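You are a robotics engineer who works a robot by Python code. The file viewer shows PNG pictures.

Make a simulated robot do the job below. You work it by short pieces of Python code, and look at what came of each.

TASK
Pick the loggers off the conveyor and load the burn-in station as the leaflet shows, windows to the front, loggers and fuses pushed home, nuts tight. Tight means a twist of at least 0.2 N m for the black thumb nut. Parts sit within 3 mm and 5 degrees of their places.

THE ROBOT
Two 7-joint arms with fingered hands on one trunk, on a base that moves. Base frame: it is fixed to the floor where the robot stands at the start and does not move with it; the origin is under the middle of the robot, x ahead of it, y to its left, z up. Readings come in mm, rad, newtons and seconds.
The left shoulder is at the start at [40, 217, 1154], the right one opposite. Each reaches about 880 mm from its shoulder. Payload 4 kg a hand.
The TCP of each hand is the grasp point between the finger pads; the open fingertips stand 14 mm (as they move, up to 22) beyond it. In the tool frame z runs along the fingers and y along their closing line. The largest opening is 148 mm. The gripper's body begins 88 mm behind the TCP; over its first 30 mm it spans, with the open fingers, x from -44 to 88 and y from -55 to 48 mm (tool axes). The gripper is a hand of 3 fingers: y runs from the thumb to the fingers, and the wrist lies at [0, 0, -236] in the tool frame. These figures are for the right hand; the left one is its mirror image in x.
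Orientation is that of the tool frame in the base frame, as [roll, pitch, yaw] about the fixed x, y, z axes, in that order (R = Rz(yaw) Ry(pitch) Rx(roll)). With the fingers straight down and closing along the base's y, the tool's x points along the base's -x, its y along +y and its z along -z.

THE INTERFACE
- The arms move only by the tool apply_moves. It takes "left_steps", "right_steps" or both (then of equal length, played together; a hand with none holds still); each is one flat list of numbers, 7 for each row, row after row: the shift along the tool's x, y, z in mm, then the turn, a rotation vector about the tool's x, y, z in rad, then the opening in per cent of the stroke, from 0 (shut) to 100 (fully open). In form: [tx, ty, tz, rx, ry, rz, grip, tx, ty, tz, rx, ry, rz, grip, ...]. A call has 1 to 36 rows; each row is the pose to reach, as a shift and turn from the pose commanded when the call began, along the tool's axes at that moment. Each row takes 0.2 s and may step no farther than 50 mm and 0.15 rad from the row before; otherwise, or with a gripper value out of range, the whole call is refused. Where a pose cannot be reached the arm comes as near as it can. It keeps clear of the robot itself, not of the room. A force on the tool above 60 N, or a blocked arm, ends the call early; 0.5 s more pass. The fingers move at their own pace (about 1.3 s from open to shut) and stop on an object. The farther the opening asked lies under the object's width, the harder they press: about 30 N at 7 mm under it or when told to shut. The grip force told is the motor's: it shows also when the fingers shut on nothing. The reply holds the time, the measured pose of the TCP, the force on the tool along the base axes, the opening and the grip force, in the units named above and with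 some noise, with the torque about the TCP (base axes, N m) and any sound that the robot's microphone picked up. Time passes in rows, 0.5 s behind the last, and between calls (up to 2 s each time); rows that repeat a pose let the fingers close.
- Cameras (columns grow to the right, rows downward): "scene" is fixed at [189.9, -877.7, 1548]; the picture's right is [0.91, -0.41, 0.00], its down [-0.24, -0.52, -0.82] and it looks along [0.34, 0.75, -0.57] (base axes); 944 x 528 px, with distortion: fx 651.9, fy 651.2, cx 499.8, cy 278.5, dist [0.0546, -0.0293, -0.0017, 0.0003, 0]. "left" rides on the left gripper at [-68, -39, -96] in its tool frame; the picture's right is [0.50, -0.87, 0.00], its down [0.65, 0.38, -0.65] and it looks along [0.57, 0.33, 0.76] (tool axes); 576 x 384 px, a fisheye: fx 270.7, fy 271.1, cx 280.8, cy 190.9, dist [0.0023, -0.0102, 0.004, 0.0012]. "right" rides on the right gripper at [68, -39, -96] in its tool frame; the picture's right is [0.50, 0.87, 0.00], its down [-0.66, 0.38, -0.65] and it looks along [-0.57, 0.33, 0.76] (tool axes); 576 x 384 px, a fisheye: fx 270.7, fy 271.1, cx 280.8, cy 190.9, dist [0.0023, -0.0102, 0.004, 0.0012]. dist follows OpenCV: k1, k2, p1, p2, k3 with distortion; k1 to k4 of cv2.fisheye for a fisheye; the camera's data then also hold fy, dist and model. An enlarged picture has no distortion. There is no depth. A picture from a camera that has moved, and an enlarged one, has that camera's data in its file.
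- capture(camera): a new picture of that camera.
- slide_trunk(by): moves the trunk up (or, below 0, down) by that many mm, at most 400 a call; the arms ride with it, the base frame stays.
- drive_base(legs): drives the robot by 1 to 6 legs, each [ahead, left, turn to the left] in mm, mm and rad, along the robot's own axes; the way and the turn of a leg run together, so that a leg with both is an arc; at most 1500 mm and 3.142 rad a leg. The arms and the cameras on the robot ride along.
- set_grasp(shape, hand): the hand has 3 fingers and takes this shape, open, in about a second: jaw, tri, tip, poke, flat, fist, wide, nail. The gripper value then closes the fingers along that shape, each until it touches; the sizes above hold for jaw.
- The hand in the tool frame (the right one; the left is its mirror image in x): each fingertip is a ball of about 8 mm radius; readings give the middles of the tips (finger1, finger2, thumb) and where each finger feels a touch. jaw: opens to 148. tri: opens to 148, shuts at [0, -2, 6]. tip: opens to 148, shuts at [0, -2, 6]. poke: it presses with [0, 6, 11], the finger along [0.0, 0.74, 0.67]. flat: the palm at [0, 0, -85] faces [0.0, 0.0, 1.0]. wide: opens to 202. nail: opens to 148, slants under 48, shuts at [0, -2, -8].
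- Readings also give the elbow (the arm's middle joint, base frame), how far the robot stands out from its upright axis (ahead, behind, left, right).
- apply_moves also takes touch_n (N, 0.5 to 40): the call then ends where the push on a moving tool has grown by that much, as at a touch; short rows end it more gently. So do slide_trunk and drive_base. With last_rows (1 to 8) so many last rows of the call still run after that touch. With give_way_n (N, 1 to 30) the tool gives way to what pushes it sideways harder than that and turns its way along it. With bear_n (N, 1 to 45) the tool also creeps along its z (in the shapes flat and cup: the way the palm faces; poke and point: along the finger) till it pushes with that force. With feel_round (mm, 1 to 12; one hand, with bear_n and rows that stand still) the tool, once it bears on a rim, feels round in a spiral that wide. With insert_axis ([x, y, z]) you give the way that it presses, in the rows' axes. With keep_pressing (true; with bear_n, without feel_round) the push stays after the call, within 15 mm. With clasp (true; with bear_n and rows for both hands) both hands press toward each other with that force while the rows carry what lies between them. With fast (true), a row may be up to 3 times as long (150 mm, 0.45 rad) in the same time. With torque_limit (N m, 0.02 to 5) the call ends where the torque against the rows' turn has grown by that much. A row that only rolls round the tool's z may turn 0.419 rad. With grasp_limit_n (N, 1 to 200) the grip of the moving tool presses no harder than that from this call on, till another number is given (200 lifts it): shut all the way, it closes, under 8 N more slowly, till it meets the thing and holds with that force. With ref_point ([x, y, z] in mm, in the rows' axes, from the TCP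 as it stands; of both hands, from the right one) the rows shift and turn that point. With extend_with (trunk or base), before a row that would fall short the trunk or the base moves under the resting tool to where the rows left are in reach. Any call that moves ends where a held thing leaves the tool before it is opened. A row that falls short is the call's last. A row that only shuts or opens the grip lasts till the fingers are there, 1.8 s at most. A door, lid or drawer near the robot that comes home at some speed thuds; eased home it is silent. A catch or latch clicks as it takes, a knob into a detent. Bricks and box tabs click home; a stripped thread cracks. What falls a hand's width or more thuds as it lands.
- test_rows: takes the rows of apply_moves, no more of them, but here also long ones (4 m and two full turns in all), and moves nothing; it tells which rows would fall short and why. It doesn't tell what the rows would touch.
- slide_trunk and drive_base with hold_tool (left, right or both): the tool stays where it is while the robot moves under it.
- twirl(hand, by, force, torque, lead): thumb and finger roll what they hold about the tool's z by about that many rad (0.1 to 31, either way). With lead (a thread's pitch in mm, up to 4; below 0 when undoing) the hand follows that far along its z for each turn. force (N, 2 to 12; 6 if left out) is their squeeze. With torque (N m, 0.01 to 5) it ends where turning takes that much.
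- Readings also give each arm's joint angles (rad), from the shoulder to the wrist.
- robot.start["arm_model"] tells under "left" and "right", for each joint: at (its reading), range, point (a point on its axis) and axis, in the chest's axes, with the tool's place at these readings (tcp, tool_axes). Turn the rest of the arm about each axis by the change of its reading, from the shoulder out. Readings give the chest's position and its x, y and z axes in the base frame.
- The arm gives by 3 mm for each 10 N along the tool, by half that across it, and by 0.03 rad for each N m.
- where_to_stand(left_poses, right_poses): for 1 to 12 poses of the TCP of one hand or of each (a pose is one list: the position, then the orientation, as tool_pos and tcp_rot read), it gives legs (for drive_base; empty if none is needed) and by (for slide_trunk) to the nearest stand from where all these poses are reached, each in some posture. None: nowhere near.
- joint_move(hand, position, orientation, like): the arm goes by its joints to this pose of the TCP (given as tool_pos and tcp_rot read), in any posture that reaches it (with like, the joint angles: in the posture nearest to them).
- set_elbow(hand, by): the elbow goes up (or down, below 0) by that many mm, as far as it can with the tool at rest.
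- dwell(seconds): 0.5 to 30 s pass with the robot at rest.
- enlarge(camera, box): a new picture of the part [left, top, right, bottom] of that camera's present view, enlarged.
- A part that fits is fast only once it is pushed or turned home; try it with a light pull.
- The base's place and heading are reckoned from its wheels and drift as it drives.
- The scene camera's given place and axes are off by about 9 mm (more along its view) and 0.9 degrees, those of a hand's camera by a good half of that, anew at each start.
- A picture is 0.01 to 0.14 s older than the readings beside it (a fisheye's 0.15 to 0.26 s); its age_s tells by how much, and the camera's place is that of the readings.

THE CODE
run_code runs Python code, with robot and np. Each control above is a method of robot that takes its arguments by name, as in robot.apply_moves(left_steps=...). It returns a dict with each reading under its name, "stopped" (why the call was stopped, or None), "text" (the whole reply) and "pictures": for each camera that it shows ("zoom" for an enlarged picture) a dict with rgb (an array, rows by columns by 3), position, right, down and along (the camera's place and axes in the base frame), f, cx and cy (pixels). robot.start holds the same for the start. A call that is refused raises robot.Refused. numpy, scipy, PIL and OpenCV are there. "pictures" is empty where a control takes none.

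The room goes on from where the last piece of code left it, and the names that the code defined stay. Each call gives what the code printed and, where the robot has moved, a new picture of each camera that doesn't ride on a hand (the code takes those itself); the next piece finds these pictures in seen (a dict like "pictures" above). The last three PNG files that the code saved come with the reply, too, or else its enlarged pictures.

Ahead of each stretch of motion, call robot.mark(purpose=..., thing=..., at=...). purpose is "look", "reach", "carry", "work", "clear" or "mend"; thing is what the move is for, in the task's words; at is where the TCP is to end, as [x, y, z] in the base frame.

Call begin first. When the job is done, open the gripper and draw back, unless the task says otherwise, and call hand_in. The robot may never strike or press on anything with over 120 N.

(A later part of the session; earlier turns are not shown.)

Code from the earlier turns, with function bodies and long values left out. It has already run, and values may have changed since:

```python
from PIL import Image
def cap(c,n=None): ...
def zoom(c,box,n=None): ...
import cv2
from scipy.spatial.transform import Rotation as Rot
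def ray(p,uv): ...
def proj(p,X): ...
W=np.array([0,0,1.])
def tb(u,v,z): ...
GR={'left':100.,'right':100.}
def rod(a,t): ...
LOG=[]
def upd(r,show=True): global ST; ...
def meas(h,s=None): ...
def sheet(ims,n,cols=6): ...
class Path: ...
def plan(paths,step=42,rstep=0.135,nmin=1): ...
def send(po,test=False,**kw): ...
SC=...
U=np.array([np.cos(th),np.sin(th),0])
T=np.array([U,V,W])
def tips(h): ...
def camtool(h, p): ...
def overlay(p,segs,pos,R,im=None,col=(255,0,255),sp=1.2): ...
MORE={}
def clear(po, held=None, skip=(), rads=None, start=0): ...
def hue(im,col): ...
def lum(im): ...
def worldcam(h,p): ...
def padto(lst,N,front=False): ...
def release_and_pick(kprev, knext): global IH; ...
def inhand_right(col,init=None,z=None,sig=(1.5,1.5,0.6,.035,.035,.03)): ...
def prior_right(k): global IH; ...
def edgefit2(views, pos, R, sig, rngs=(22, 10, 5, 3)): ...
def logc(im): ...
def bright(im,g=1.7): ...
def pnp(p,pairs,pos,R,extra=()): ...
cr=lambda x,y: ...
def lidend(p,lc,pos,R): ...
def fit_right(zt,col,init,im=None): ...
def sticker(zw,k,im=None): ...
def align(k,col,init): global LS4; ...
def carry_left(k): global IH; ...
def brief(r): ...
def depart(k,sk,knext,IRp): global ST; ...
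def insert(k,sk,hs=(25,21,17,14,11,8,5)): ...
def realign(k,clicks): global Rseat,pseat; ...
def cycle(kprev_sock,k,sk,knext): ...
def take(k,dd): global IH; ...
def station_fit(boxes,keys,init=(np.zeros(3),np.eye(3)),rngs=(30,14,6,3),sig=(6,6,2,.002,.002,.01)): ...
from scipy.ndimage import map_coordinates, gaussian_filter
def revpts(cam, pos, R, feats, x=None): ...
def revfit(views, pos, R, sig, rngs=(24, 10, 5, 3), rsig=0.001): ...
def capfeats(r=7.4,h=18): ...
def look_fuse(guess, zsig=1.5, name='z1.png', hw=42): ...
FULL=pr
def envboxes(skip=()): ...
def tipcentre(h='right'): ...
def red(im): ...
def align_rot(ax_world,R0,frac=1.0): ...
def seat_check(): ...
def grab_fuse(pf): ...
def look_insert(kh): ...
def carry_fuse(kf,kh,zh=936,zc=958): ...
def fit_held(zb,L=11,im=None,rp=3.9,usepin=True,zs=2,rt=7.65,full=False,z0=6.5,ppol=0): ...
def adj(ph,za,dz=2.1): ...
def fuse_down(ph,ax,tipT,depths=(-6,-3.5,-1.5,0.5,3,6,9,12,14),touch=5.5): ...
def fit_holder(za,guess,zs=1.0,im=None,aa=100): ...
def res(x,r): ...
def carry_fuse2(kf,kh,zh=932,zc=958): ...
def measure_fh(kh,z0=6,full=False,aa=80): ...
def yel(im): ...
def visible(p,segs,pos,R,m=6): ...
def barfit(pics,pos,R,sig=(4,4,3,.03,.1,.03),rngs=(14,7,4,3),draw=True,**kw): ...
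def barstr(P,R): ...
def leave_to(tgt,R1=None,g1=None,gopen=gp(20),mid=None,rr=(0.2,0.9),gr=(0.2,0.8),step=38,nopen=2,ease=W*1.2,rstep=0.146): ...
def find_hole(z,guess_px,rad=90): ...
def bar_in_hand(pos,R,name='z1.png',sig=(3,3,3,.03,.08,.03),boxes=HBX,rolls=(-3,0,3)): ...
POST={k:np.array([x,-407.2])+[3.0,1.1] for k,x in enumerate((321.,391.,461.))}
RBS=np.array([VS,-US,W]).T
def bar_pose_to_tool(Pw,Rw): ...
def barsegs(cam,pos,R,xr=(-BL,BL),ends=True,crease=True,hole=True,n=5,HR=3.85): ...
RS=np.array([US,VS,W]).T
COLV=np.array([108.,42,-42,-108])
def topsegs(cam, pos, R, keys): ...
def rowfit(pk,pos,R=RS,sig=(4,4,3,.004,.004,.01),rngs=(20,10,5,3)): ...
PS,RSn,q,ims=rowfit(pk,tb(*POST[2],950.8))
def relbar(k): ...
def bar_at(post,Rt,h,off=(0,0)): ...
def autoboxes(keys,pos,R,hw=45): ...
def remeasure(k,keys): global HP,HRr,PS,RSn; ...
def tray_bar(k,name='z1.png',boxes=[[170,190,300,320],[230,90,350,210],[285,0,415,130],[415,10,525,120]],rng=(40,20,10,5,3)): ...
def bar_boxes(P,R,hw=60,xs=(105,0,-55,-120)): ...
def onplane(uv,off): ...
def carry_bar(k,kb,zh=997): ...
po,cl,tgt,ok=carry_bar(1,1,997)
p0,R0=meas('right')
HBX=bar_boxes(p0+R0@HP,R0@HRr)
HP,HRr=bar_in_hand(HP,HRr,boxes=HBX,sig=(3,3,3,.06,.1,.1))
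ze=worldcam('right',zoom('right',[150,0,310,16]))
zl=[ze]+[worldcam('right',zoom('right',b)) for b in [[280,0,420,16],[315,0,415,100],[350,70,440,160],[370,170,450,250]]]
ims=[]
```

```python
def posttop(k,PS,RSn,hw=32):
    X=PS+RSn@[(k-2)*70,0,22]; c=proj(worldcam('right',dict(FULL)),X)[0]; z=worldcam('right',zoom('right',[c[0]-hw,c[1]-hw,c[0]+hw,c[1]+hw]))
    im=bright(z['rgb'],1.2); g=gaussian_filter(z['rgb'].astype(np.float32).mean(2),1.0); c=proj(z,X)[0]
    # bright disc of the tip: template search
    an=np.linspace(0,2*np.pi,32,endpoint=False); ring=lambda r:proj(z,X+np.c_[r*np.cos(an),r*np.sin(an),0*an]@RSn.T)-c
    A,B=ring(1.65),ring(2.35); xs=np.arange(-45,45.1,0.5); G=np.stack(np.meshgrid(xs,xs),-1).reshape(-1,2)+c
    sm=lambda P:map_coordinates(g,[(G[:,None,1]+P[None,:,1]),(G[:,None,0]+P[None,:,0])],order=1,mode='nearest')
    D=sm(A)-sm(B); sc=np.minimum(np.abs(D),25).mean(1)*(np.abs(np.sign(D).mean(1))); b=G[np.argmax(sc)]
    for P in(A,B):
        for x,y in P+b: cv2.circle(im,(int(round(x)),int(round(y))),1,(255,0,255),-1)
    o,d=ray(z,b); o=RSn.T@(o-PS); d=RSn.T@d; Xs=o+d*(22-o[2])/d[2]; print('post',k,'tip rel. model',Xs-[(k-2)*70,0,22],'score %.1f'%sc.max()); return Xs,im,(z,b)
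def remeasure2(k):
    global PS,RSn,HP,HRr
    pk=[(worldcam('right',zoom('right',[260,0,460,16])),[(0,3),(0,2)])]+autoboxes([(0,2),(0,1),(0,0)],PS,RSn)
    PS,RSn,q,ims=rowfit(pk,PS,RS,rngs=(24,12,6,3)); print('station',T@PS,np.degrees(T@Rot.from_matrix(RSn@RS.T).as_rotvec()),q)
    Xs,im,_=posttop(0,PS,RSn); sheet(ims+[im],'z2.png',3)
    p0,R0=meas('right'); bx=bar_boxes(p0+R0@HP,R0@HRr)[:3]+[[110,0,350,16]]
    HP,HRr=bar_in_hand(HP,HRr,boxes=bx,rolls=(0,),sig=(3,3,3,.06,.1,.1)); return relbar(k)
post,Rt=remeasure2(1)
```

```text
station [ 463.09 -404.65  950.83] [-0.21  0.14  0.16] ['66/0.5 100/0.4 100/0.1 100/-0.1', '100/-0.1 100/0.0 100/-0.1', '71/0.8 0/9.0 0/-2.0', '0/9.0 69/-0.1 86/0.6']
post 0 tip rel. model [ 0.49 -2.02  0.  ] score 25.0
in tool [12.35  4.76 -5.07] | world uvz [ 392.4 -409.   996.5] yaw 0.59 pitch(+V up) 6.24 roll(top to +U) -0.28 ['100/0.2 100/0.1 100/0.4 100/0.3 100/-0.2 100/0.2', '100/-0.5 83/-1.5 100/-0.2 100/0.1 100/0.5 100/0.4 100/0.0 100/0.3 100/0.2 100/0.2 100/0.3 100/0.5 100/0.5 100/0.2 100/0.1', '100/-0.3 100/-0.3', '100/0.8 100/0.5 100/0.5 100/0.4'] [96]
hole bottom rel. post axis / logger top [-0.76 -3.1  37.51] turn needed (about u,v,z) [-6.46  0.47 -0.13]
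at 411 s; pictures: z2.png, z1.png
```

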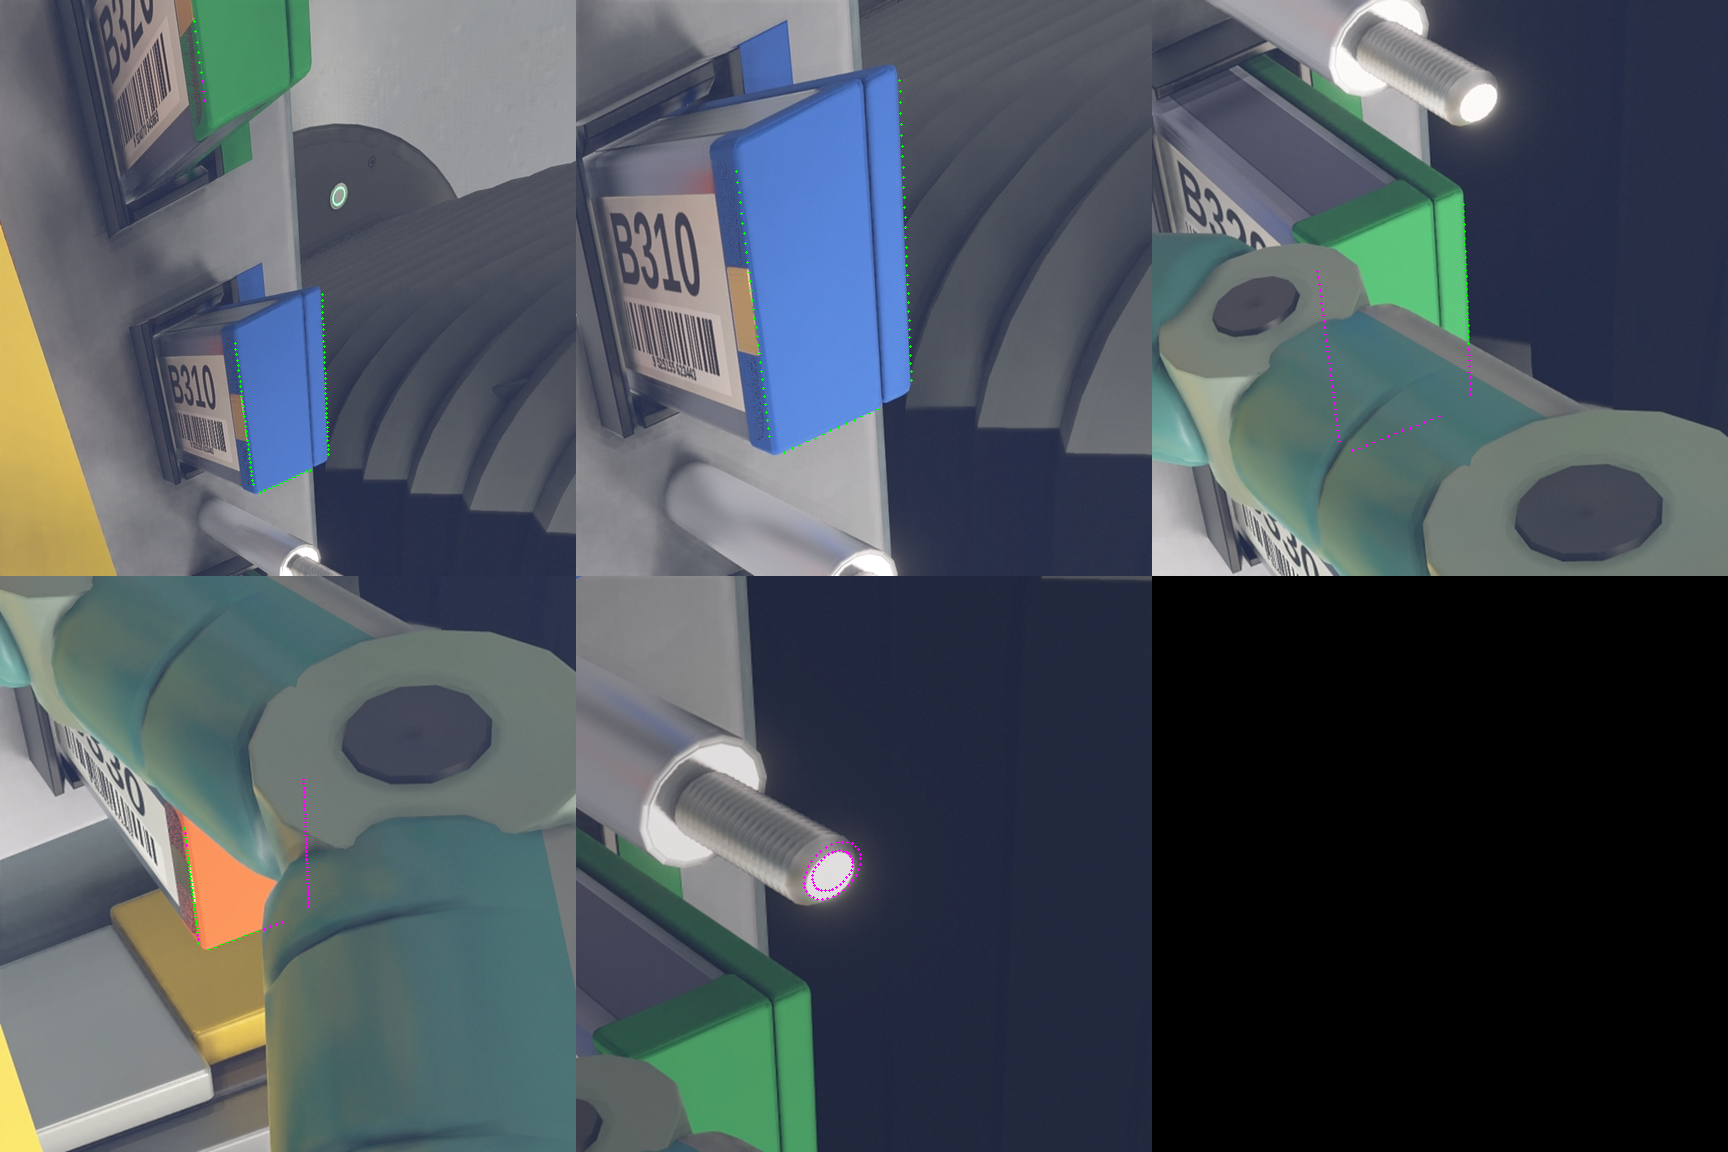

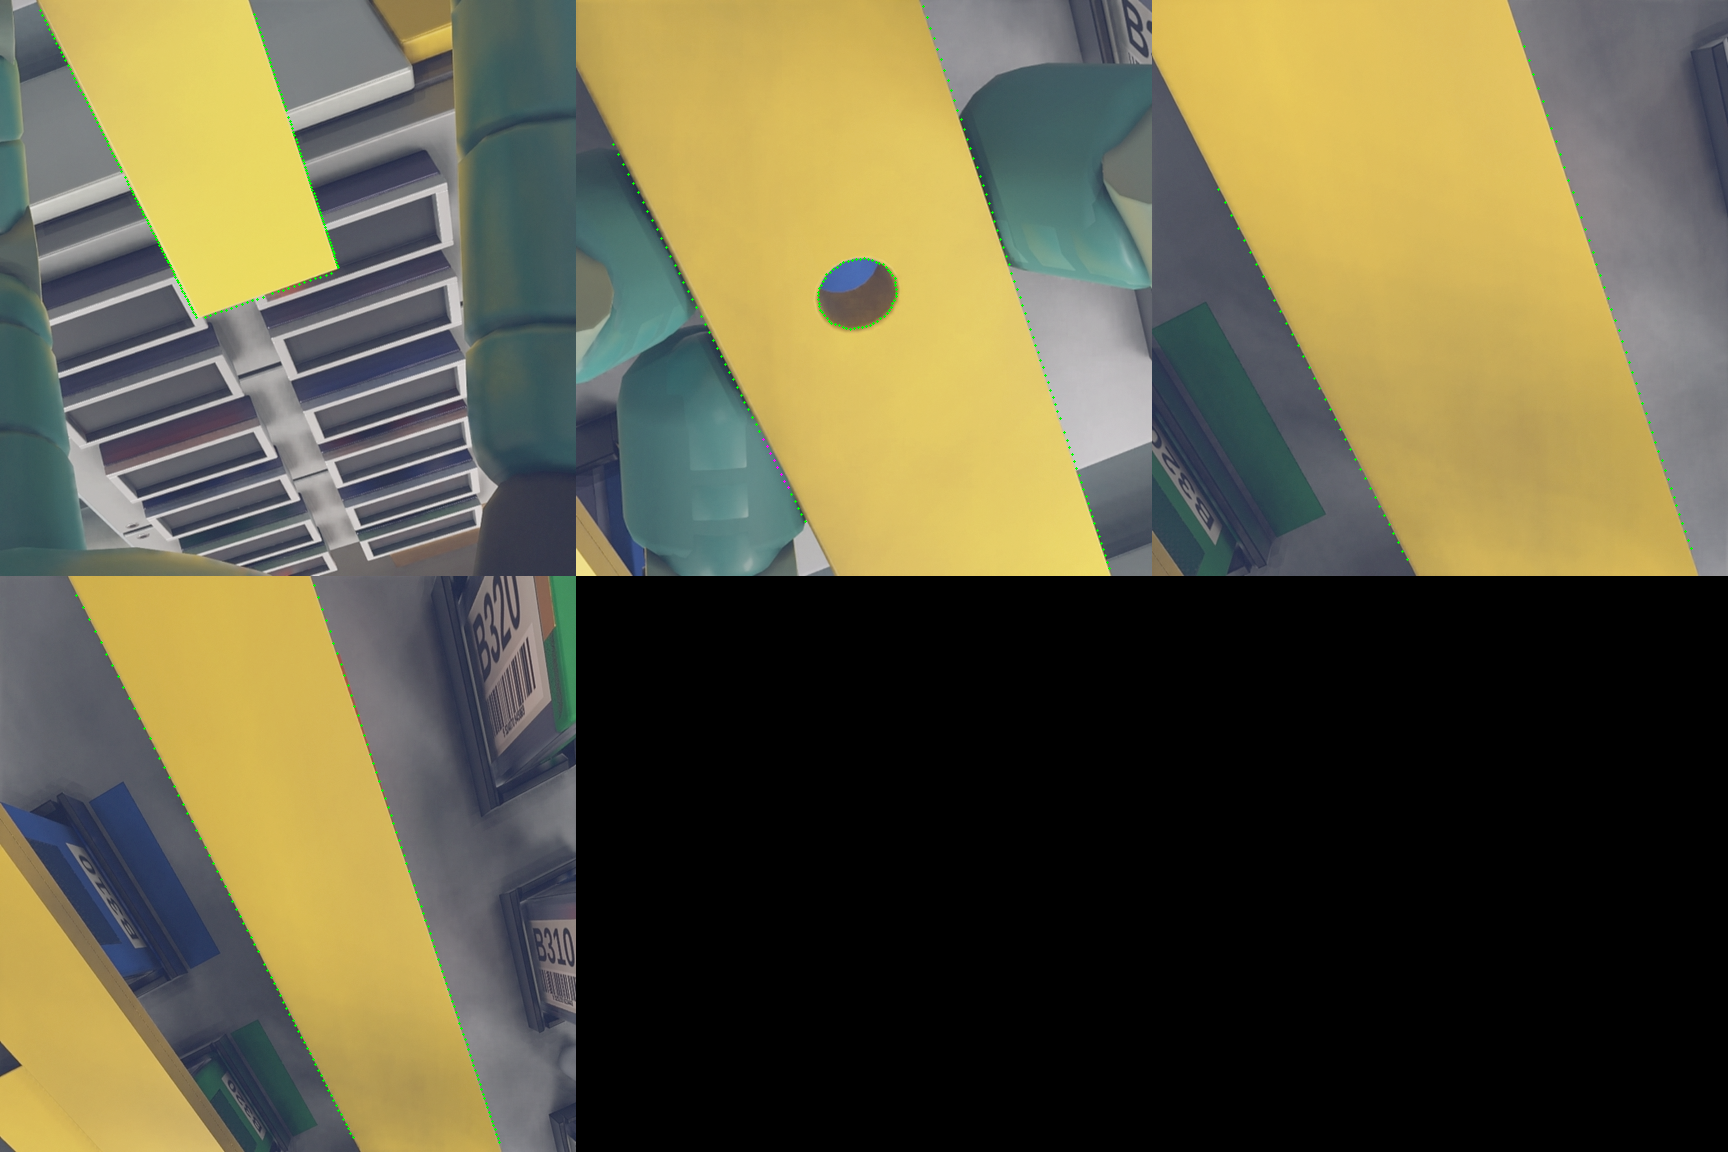

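```python
L=[l for l in LOG if abs(l['time_s']-392.8)<0.06][-1]; pL,RL=meas('right',L)
zt=camtool('right',zoom('right',[230,110,350,230])); hp=np.array([1.23,-7.36,-3.19])
for uv,nm in[((181,418),'tip'),((207,352),'thread foot')]:
    o,d=ray(zt,uv); o=T@RL@(o-hp); d=T@RL@d
    for h in(0,10,11,12,13,14):
        if (h==0)==(nm!='tip'): print(nm,h,np.round(o+d*(h-o[2])/d[2],2))
# front post: shoulder and foot
c=proj(worldcam('right',dict(FULL)),PS+RSn@[-140,0,-20])[0]; zq=worldcam('right',zoom('right',[c[0]-45,c[1]-45,c[0]+45,c[1]+45])); im=bright(zq['rgb'],1.2)
an=np.linspace(0,2*np.pi,25)
for rr_,h in((2.0,20),(6,0),(6,-64),(3,0)):
    pts=np.c_[rr_*np.cos(an)-140,rr_*np.sin(an),0*an+h]; im=overlay(zq,list(zip(pts,pts[1:])),PS,RSn,im,(255,0,255),0.3)
Image.fromarray(im).resize((1152,1152),Image.BICUBIC).save('z1.png')
```

```text
tip 10 [-0.49  0.89 10.  ]
tip 11 [-0.32  0.1  11.  ]
tip 12 [-0.14 -0.7  12.  ]
tip 13 [ 0.03 -1.5  13.  ]
tip 14 [ 0.21 -2.3  14.  ]
thread foot 0 [-0.25 -0.    0.  ]
at 411 s; pictures: z1.png
```

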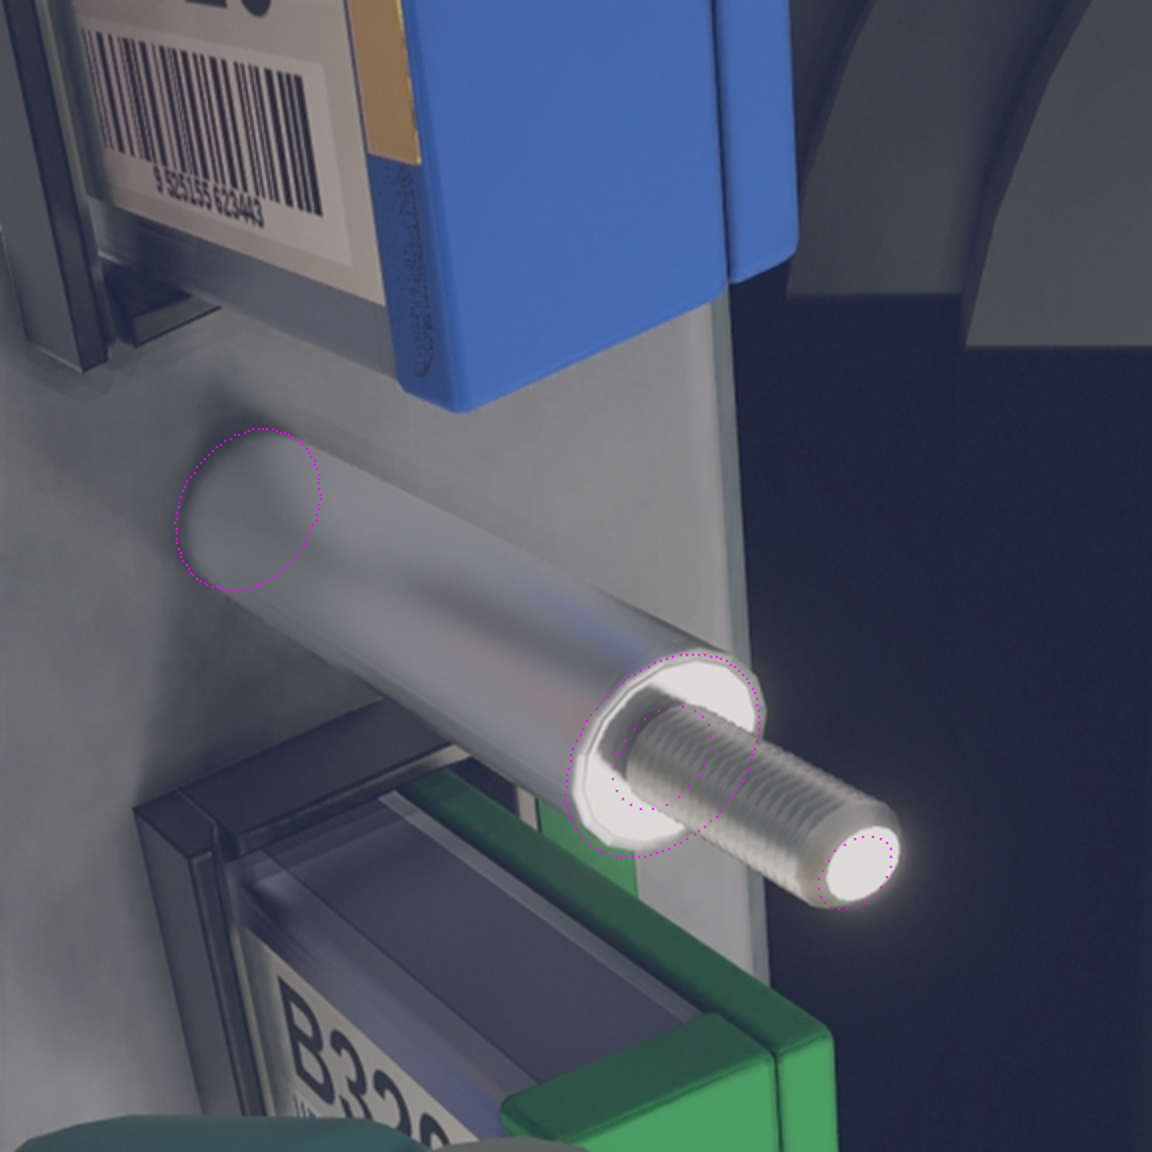

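```python
def posttop(k,PS,RSn,hw=32,H=20):
    X=PS+RSn@[(k-2)*70,0,H]; c=proj(worldcam('right',dict(FULL)),X)[0]; z=worldcam('right',zoom('right',[c[0]-hw,c[1]-hw,c[0]+hw,c[1]+hw]))
    im=bright(z['rgb'],1.2); g=gaussian_filter(z['rgb'].astype(np.float32).mean(2),1.0); c=proj(z,X)[0]
    an=np.linspace(0,2*np.pi,32,endpoint=False); ring=lambda r:proj(z,X+np.c_[r*np.cos(an),r*np.sin(an),0*an]@RSn.T)-c
    A,B=ring(1.75),ring(2.25); xs=np.arange(-50,50.1,0.5); G=np.stack(np.meshgrid(xs,xs),-1).reshape(-1,2)+c
    sm=lambda P:map_coordinates(g,[(G[:,None,1]+P[None,:,1]),(G[:,None,0]+P[None,:,0])],order=1,mode='nearest')
    D=sm(A)-sm(B); sc=np.sqrt(np.abs(D)).mean(1)*(np.abs(np.sign(D).mean(1))); b=G[np.argmax(sc)]
    for P in(A,B):
        for x,y in P+b: cv2.circle(im,(int(round(x)),int(round(y))),1,(255,0,255),-1)
    o,d=ray(z,b); o=RSn.T@(o-PS); d=RSn.T@d; Xs=o+d*(H-o[2])/d[2]; print('post',k,'tip rel. model',Xs-[(k-2)*70,0,H],'score %.1f'%sc.max()); return Xs,im,(z,b)
p0,R0=meas('right'); e=bar_at(post,Rt,24.5,(-0.4,-0.4)); rv=Rot.from_matrix(R0.T@e[1]).as_rotvec()
r=send({'right':[(p0+(e[0]-p0)*f,R0@Rot.from_rotvec(rv*h).as_matrix(),e[2]) for f,h in((.3,.45),(.7,.9),(1,1))]})
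post,Rt=remeasure2(1)
```

```text
t=412.1 stopped=None
 L [ 385.  -107.9 1139.9] F=[0.3 0.6 0.1] open=54.7 gf=0.0 margin=0.46
 R [ 403.3 -399.7  975.6] F=[-1.7  0.6  0.2] open=31.6 gf=15.3 margin=0.62
station [ 463.59 -406.01  952.13] [-0.07  0.02 -0.87] ['100/0.1 87/0.4 100/-0.1 100/-0.2', '71/0.3 100/0.1 90/0.1', '0/9.0 0/9.0 0/-2.7', '0/9.0 0/9.0 86/0.5']
post 0 tip rel. model [-1.17 -0.74  0.  ] score 12.5
in tool [14.74  4.04 -5.91] | world uvz [ 390.4 -405.   984.3] yaw 1.54 pitch(+V up) -1.73 roll(top to +U) -3.19 ['0/9.0 0/9.0 0/9.0 0/9.0 0/9.0 100/0.0', '6/0.6 6/0.2 0/9.0 100/-0.4 100/0.3 100/0.4 100/0.1 100/-0.2 100/-0.3 100/0.2 100/0.0 100/0.2 100/0.5 100/-0.3 100/-0.3', '0/9.0 0/9.0', '69/0.2 0/9.0 25/-2.0 0/9.0'] [42]
hole bottom rel. post axis / logger top [-2.73  0.01 24.16] turn needed (about u,v,z) [ 1.61  3.19 -2.17]
at 412 s; pictures: scene, z2.png, z1.png
```

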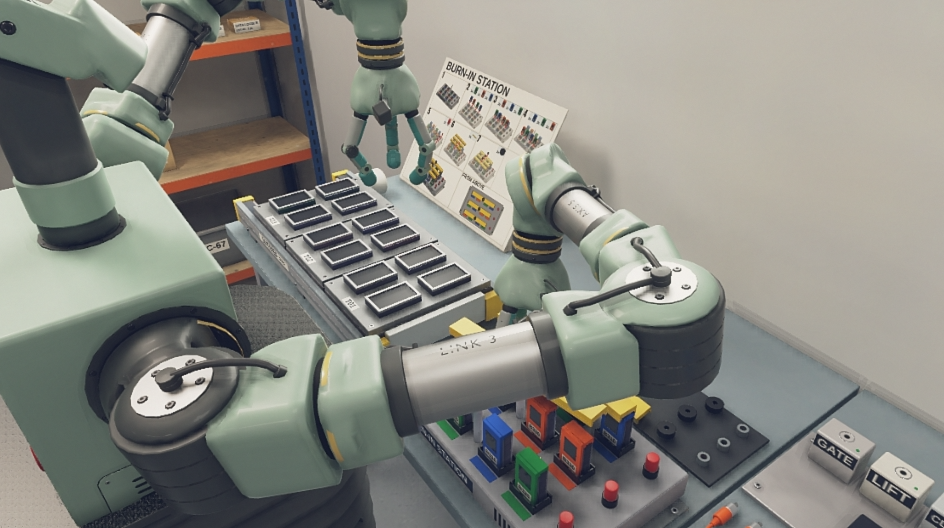

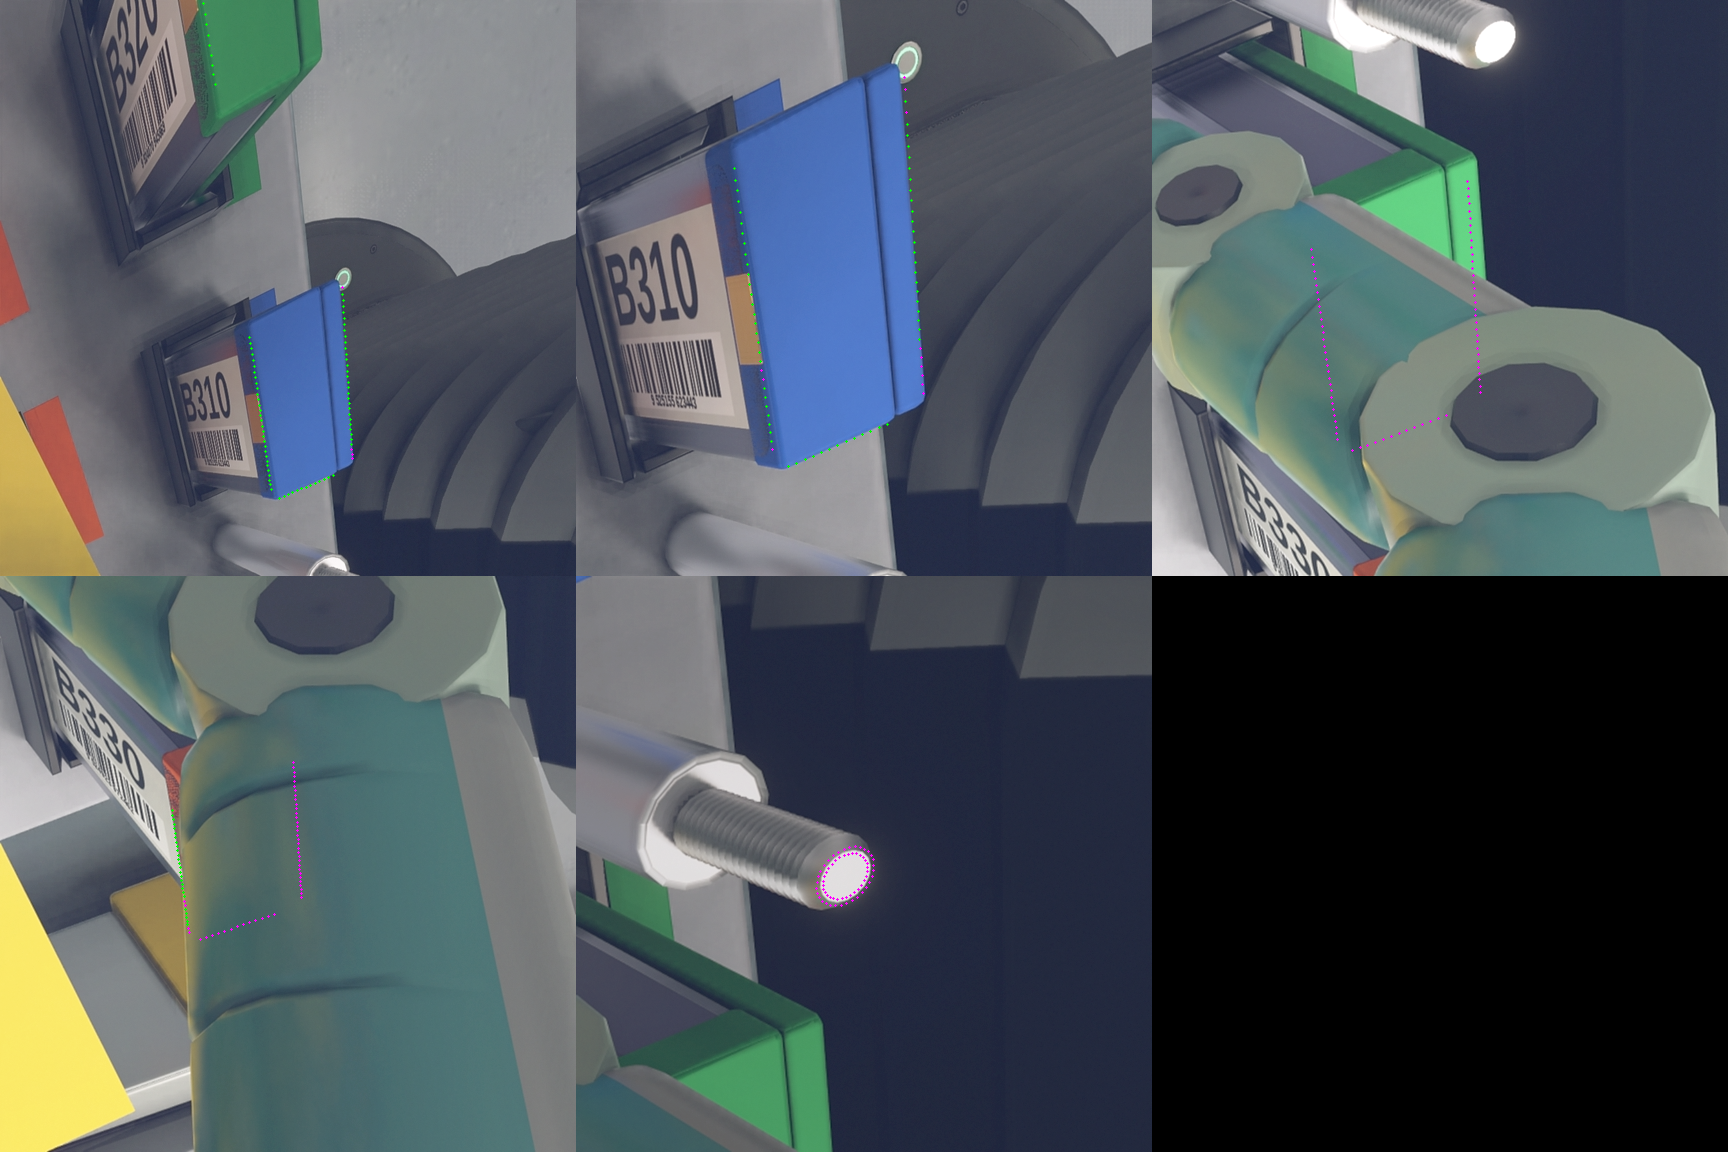

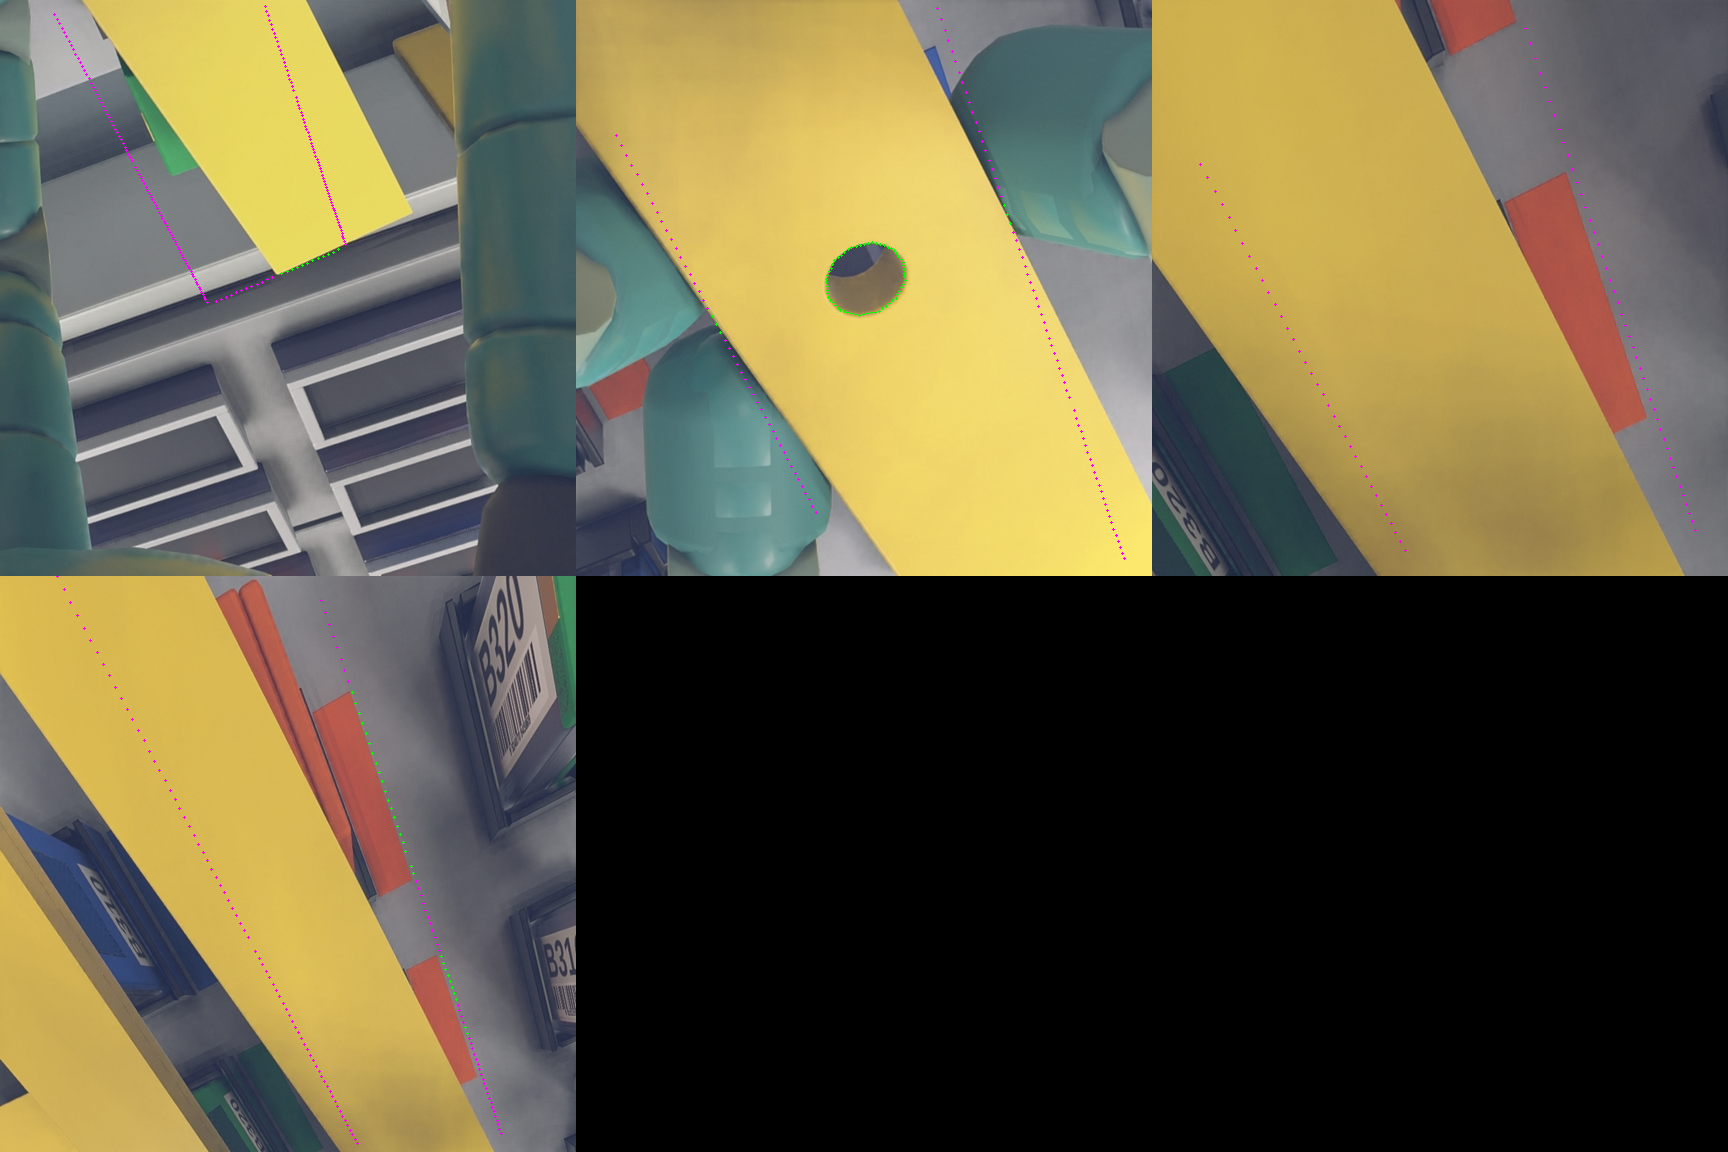

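```python
tips('right')
ims=[]
for i in range(2):
    r=upd(robot.dwell(seconds=0.5),False); brief(r); tips('right'); ims.append(cap('right')['rgb'])
sheet(ims,'r.png',2)
def bar_search(HP,HRr,yaws=(-9,-4.5,0,4.5,9),pitches=(0,),name='z1.png',extra=[[110,0,350,16]]):
    p0,R0=meas('right'); bx=bar_boxes(p0+R0@HP,R0@HRr,hw=70)[:3]+extra; zz=[camtool('right',zoom('right',b)) for b in bx]
    c=find_hole(zz[1],proj(zz[1],HP)[0]); pos=HP
    if c is not None: o,d=ray(zz[1],c); pos=o+d*(HP[2]-o[2])/d[2]
    res=[]
    for y in yaws:
      for pt in pitches:
        P,Rn,q,im=barfit(zz,pos,HRr@rod([0,0,1],np.radians(y))@rod([0,1,0],np.radians(pt)),sig=(3,3,3,.08,.08,.08),rngs=(40,24,12))
        P,Rn,q,im=barfit(zz,P,Rn,sig=(3,3,3,.08,.08,.08),rngs=(12,8,4,3))
        v=[[float(y) for y in x.split('/')] for s_ in q for x in s_.split()]; res.append((np.mean([a-10*min(abs(b),2) for a,b in v]),P,Rn,q,im))
    sc,P,Rn,q,im=max(res,key=lambda x:x[0]); sheet(im,name,2); print('in tool',P,'| world',barstr(p0+R0@P,R0@Rn),[round(x[0]) for x in res]); return P,Rn
HP,HRr=bar_search(HP,HRr)
```

```text
right tips [[27.9, 12.5, 6.9], [-10.0, 1.1, -1.1], [0.1, -15.7, 1.4]] {'right_touch': [[24.0, 9.3, 6.1], [-3.5, 3.1, 0.5], [4.5, -13.1, 3.3]]}
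t=412.6 stopped=None
 L [ 385.  -107.9 1139.9] F=[-0.1  1.5  0.5] open=54.7 gf=0.1 margin=0.46
 R [ 403.1 -400.   976. ] F=[ 0.  -0.3 -0.3] open=31.6 gf=15.4 margin=0.62
  >> left_mean force: [-0.28, 0.27, 0.43]
  >> right_mean force: [-0.1, 0.12, -0.75]
right tips [[27.9, 12.5, 6.9], [-10.0, 1.1, -1.1], [0.1, -15.7, 1.4]] {'right_touch': [[23.7, 8.9, 5.8], [-5.3, 2.8, -0.1], [3.6, -13.1, 2.9]]}
t=413.1 stopped=None
 L [ 385.  -107.9 1139.8] F=[-0.2  0.9  0. ] open=54.7 gf=0.0 margin=0.46
 R [ 403.2 -400.   976.1] F=[ 0.1  0.2 -1.1] open=31.6 gf=15.0 margin=0.62
  >> left_mean force: [-0.09, -0.07, -0.08]
  >> right_mean force: [0.24, 0.06, -0.57]
right tips [[27.9, 12.5, 6.9], [-10.0, 1.1, -1.1], [0.1, -15.7, 1.4]] {'right_touch': [[24.1, 9.6, 6.3], [-5.0, 3.3, 0.0], [3.7, -13.7, 3.6]]}
in tool [14.1   4.59 -4.73] | world uvz [ 390.3 -404.6  983.5] yaw 8.14 pitch(+V up) -1.58 roll(top to +U) -1.26 [34, 38, 96, 96, 96]
at 413 s; pictures: scene, r.png, z1.png
```

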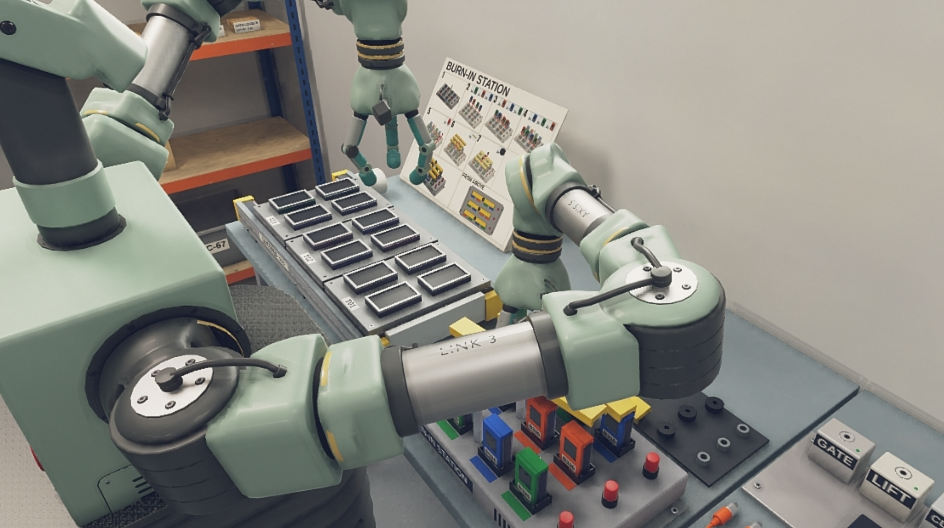

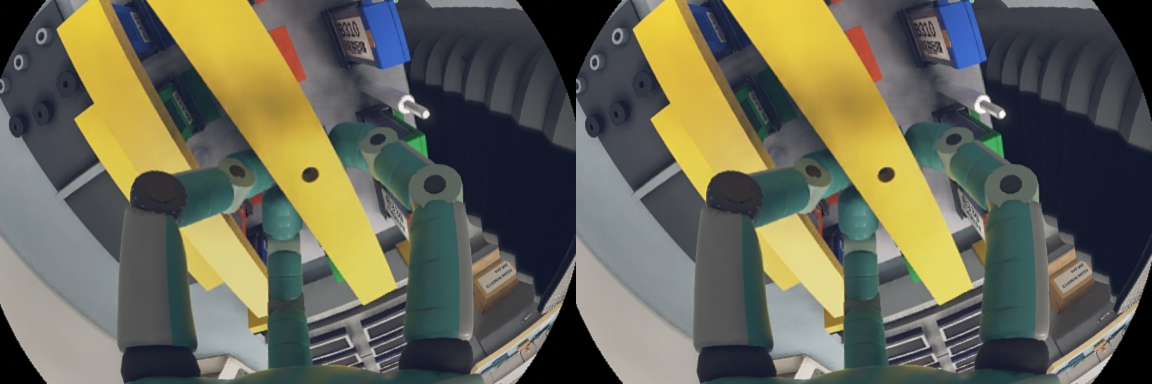

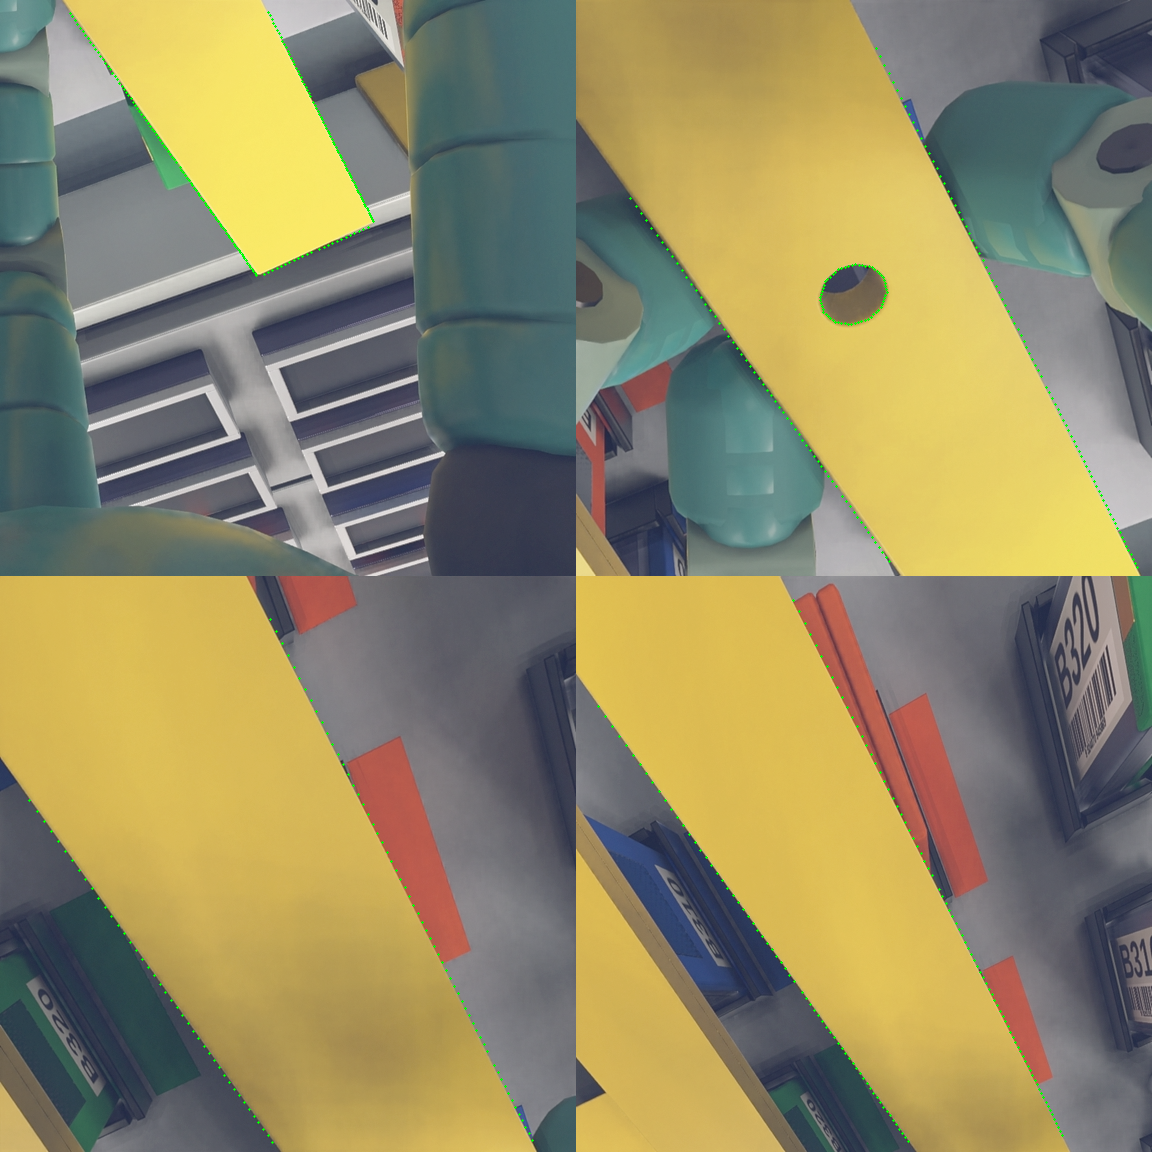

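```python
def unhidden(p,segs,pos,R,hs):
    o=[]
    for (a,b,d,ch),k in segs:
        ts=np.linspace(0,1,21); px=proj(p,pos+(a+(b-a)*ts[:,None]+d*2.0)@R.T); v=map_coordinates(hs[k],[px[:,1],px[:,0]],order=1,mode='constant')>22
        best=(0,0); s=None
        for i,x in enumerate(list(v)+[False]):
            if x and s is None: s=i
            if not x and s is not None:
                if i-s>best[1]-best[0]: best=(s,i)
                s=None
        if best[1]-best[0]>=8: o.append((a+(b-a)*ts[best[0]+(best[0]>0)],a+(b-a)*ts[best[1]-1-(best[1]<21)],d,ch))
    return o
def hue2(im,c):
    H=hue(im,c)
    if c=='g': f=gaussian_filter(im.astype(np.float32),(1,1,0)); H=H*(f[...,1]>f[...,2]*1.2)
    return H
def rowfit(pk,pos,R=RS,sig=(4,4,3,.003,.003,.004),rngs=(20,10,5,3)):
    for it in range(2):
        views=[]
        for p,keys in pk:
            hs=[hue2(p['rgb'],c) for c in 'ogb']; sg=[]
            for k in keys: sg+=[(s,'ogb'.index(SC[k])) for s in visible(p,topsegs(p['position'],pos,R,[k]),pos,R)]
            sg=unhidden(p,sg,pos,R,hs)
            if sg: views.append((p,hs+[logc(p['rgb'])],sg,1,bright(p['rgb'],1.4)))
        pos,Rn,q=edgefit2(views,pos,R,sig,rngs=rngs if it==0 else (8,4,3))
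    return pos,Rn,q,[v[4] for v in views]
RS1=rod(W,np.radians(0.14))@RS
def remeasure2(k,yaws=(-4,0,4)):
    global PS,RSn,HP,HRr
    pk=[(worldcam('right',zoom('right',[230,0,490,16])),[(0,3),(0,2),(1,3),(1,2)])]+autoboxes([(0,2),(0,1),(0,0)],PS,RSn)
    PS,RSn,q,ims=rowfit(pk,PS,RS1,rngs=(24,12,6,3)); print('station',T@PS,np.degrees(T@Rot.from_matrix(RSn@RS.T).as_rotvec()),q)
    Xs,im,_=posttop(0,PS,RSn); sheet(ims+[im],'z2.png',3)
    HP,HRr=bar_search(HP,HRr,yaws); return relbar(k)
post,Rt=remeasure2(1,(0,))
```

```text
station [ 462.09 -403.31  950.95] [ 0.   -0.02  0.14] ['87/-1.5 95/0.2 100/0.5 100/-0.1 100/-0.0 0/9.0 0/9.0 0/9.0', '100/0.4 100/-0.0 100/-0.1', '100/-0.4']
post 0 tip rel. model [-0.42 -0.32  0.  ] score 11.8
in tool [14.14  4.56 -4.77] | world uvz [ 390.3 -404.7  983.6] yaw 8.14 pitch(+V up) -1.58 roll(top to +U) -1.32 [96]
hole bottom rel. post axis / logger top [-1.58 -1.   24.65] turn needed (about u,v,z) [ 1.5   1.19 -7.73]
at 413 s; pictures: z2.png, z1.png
```

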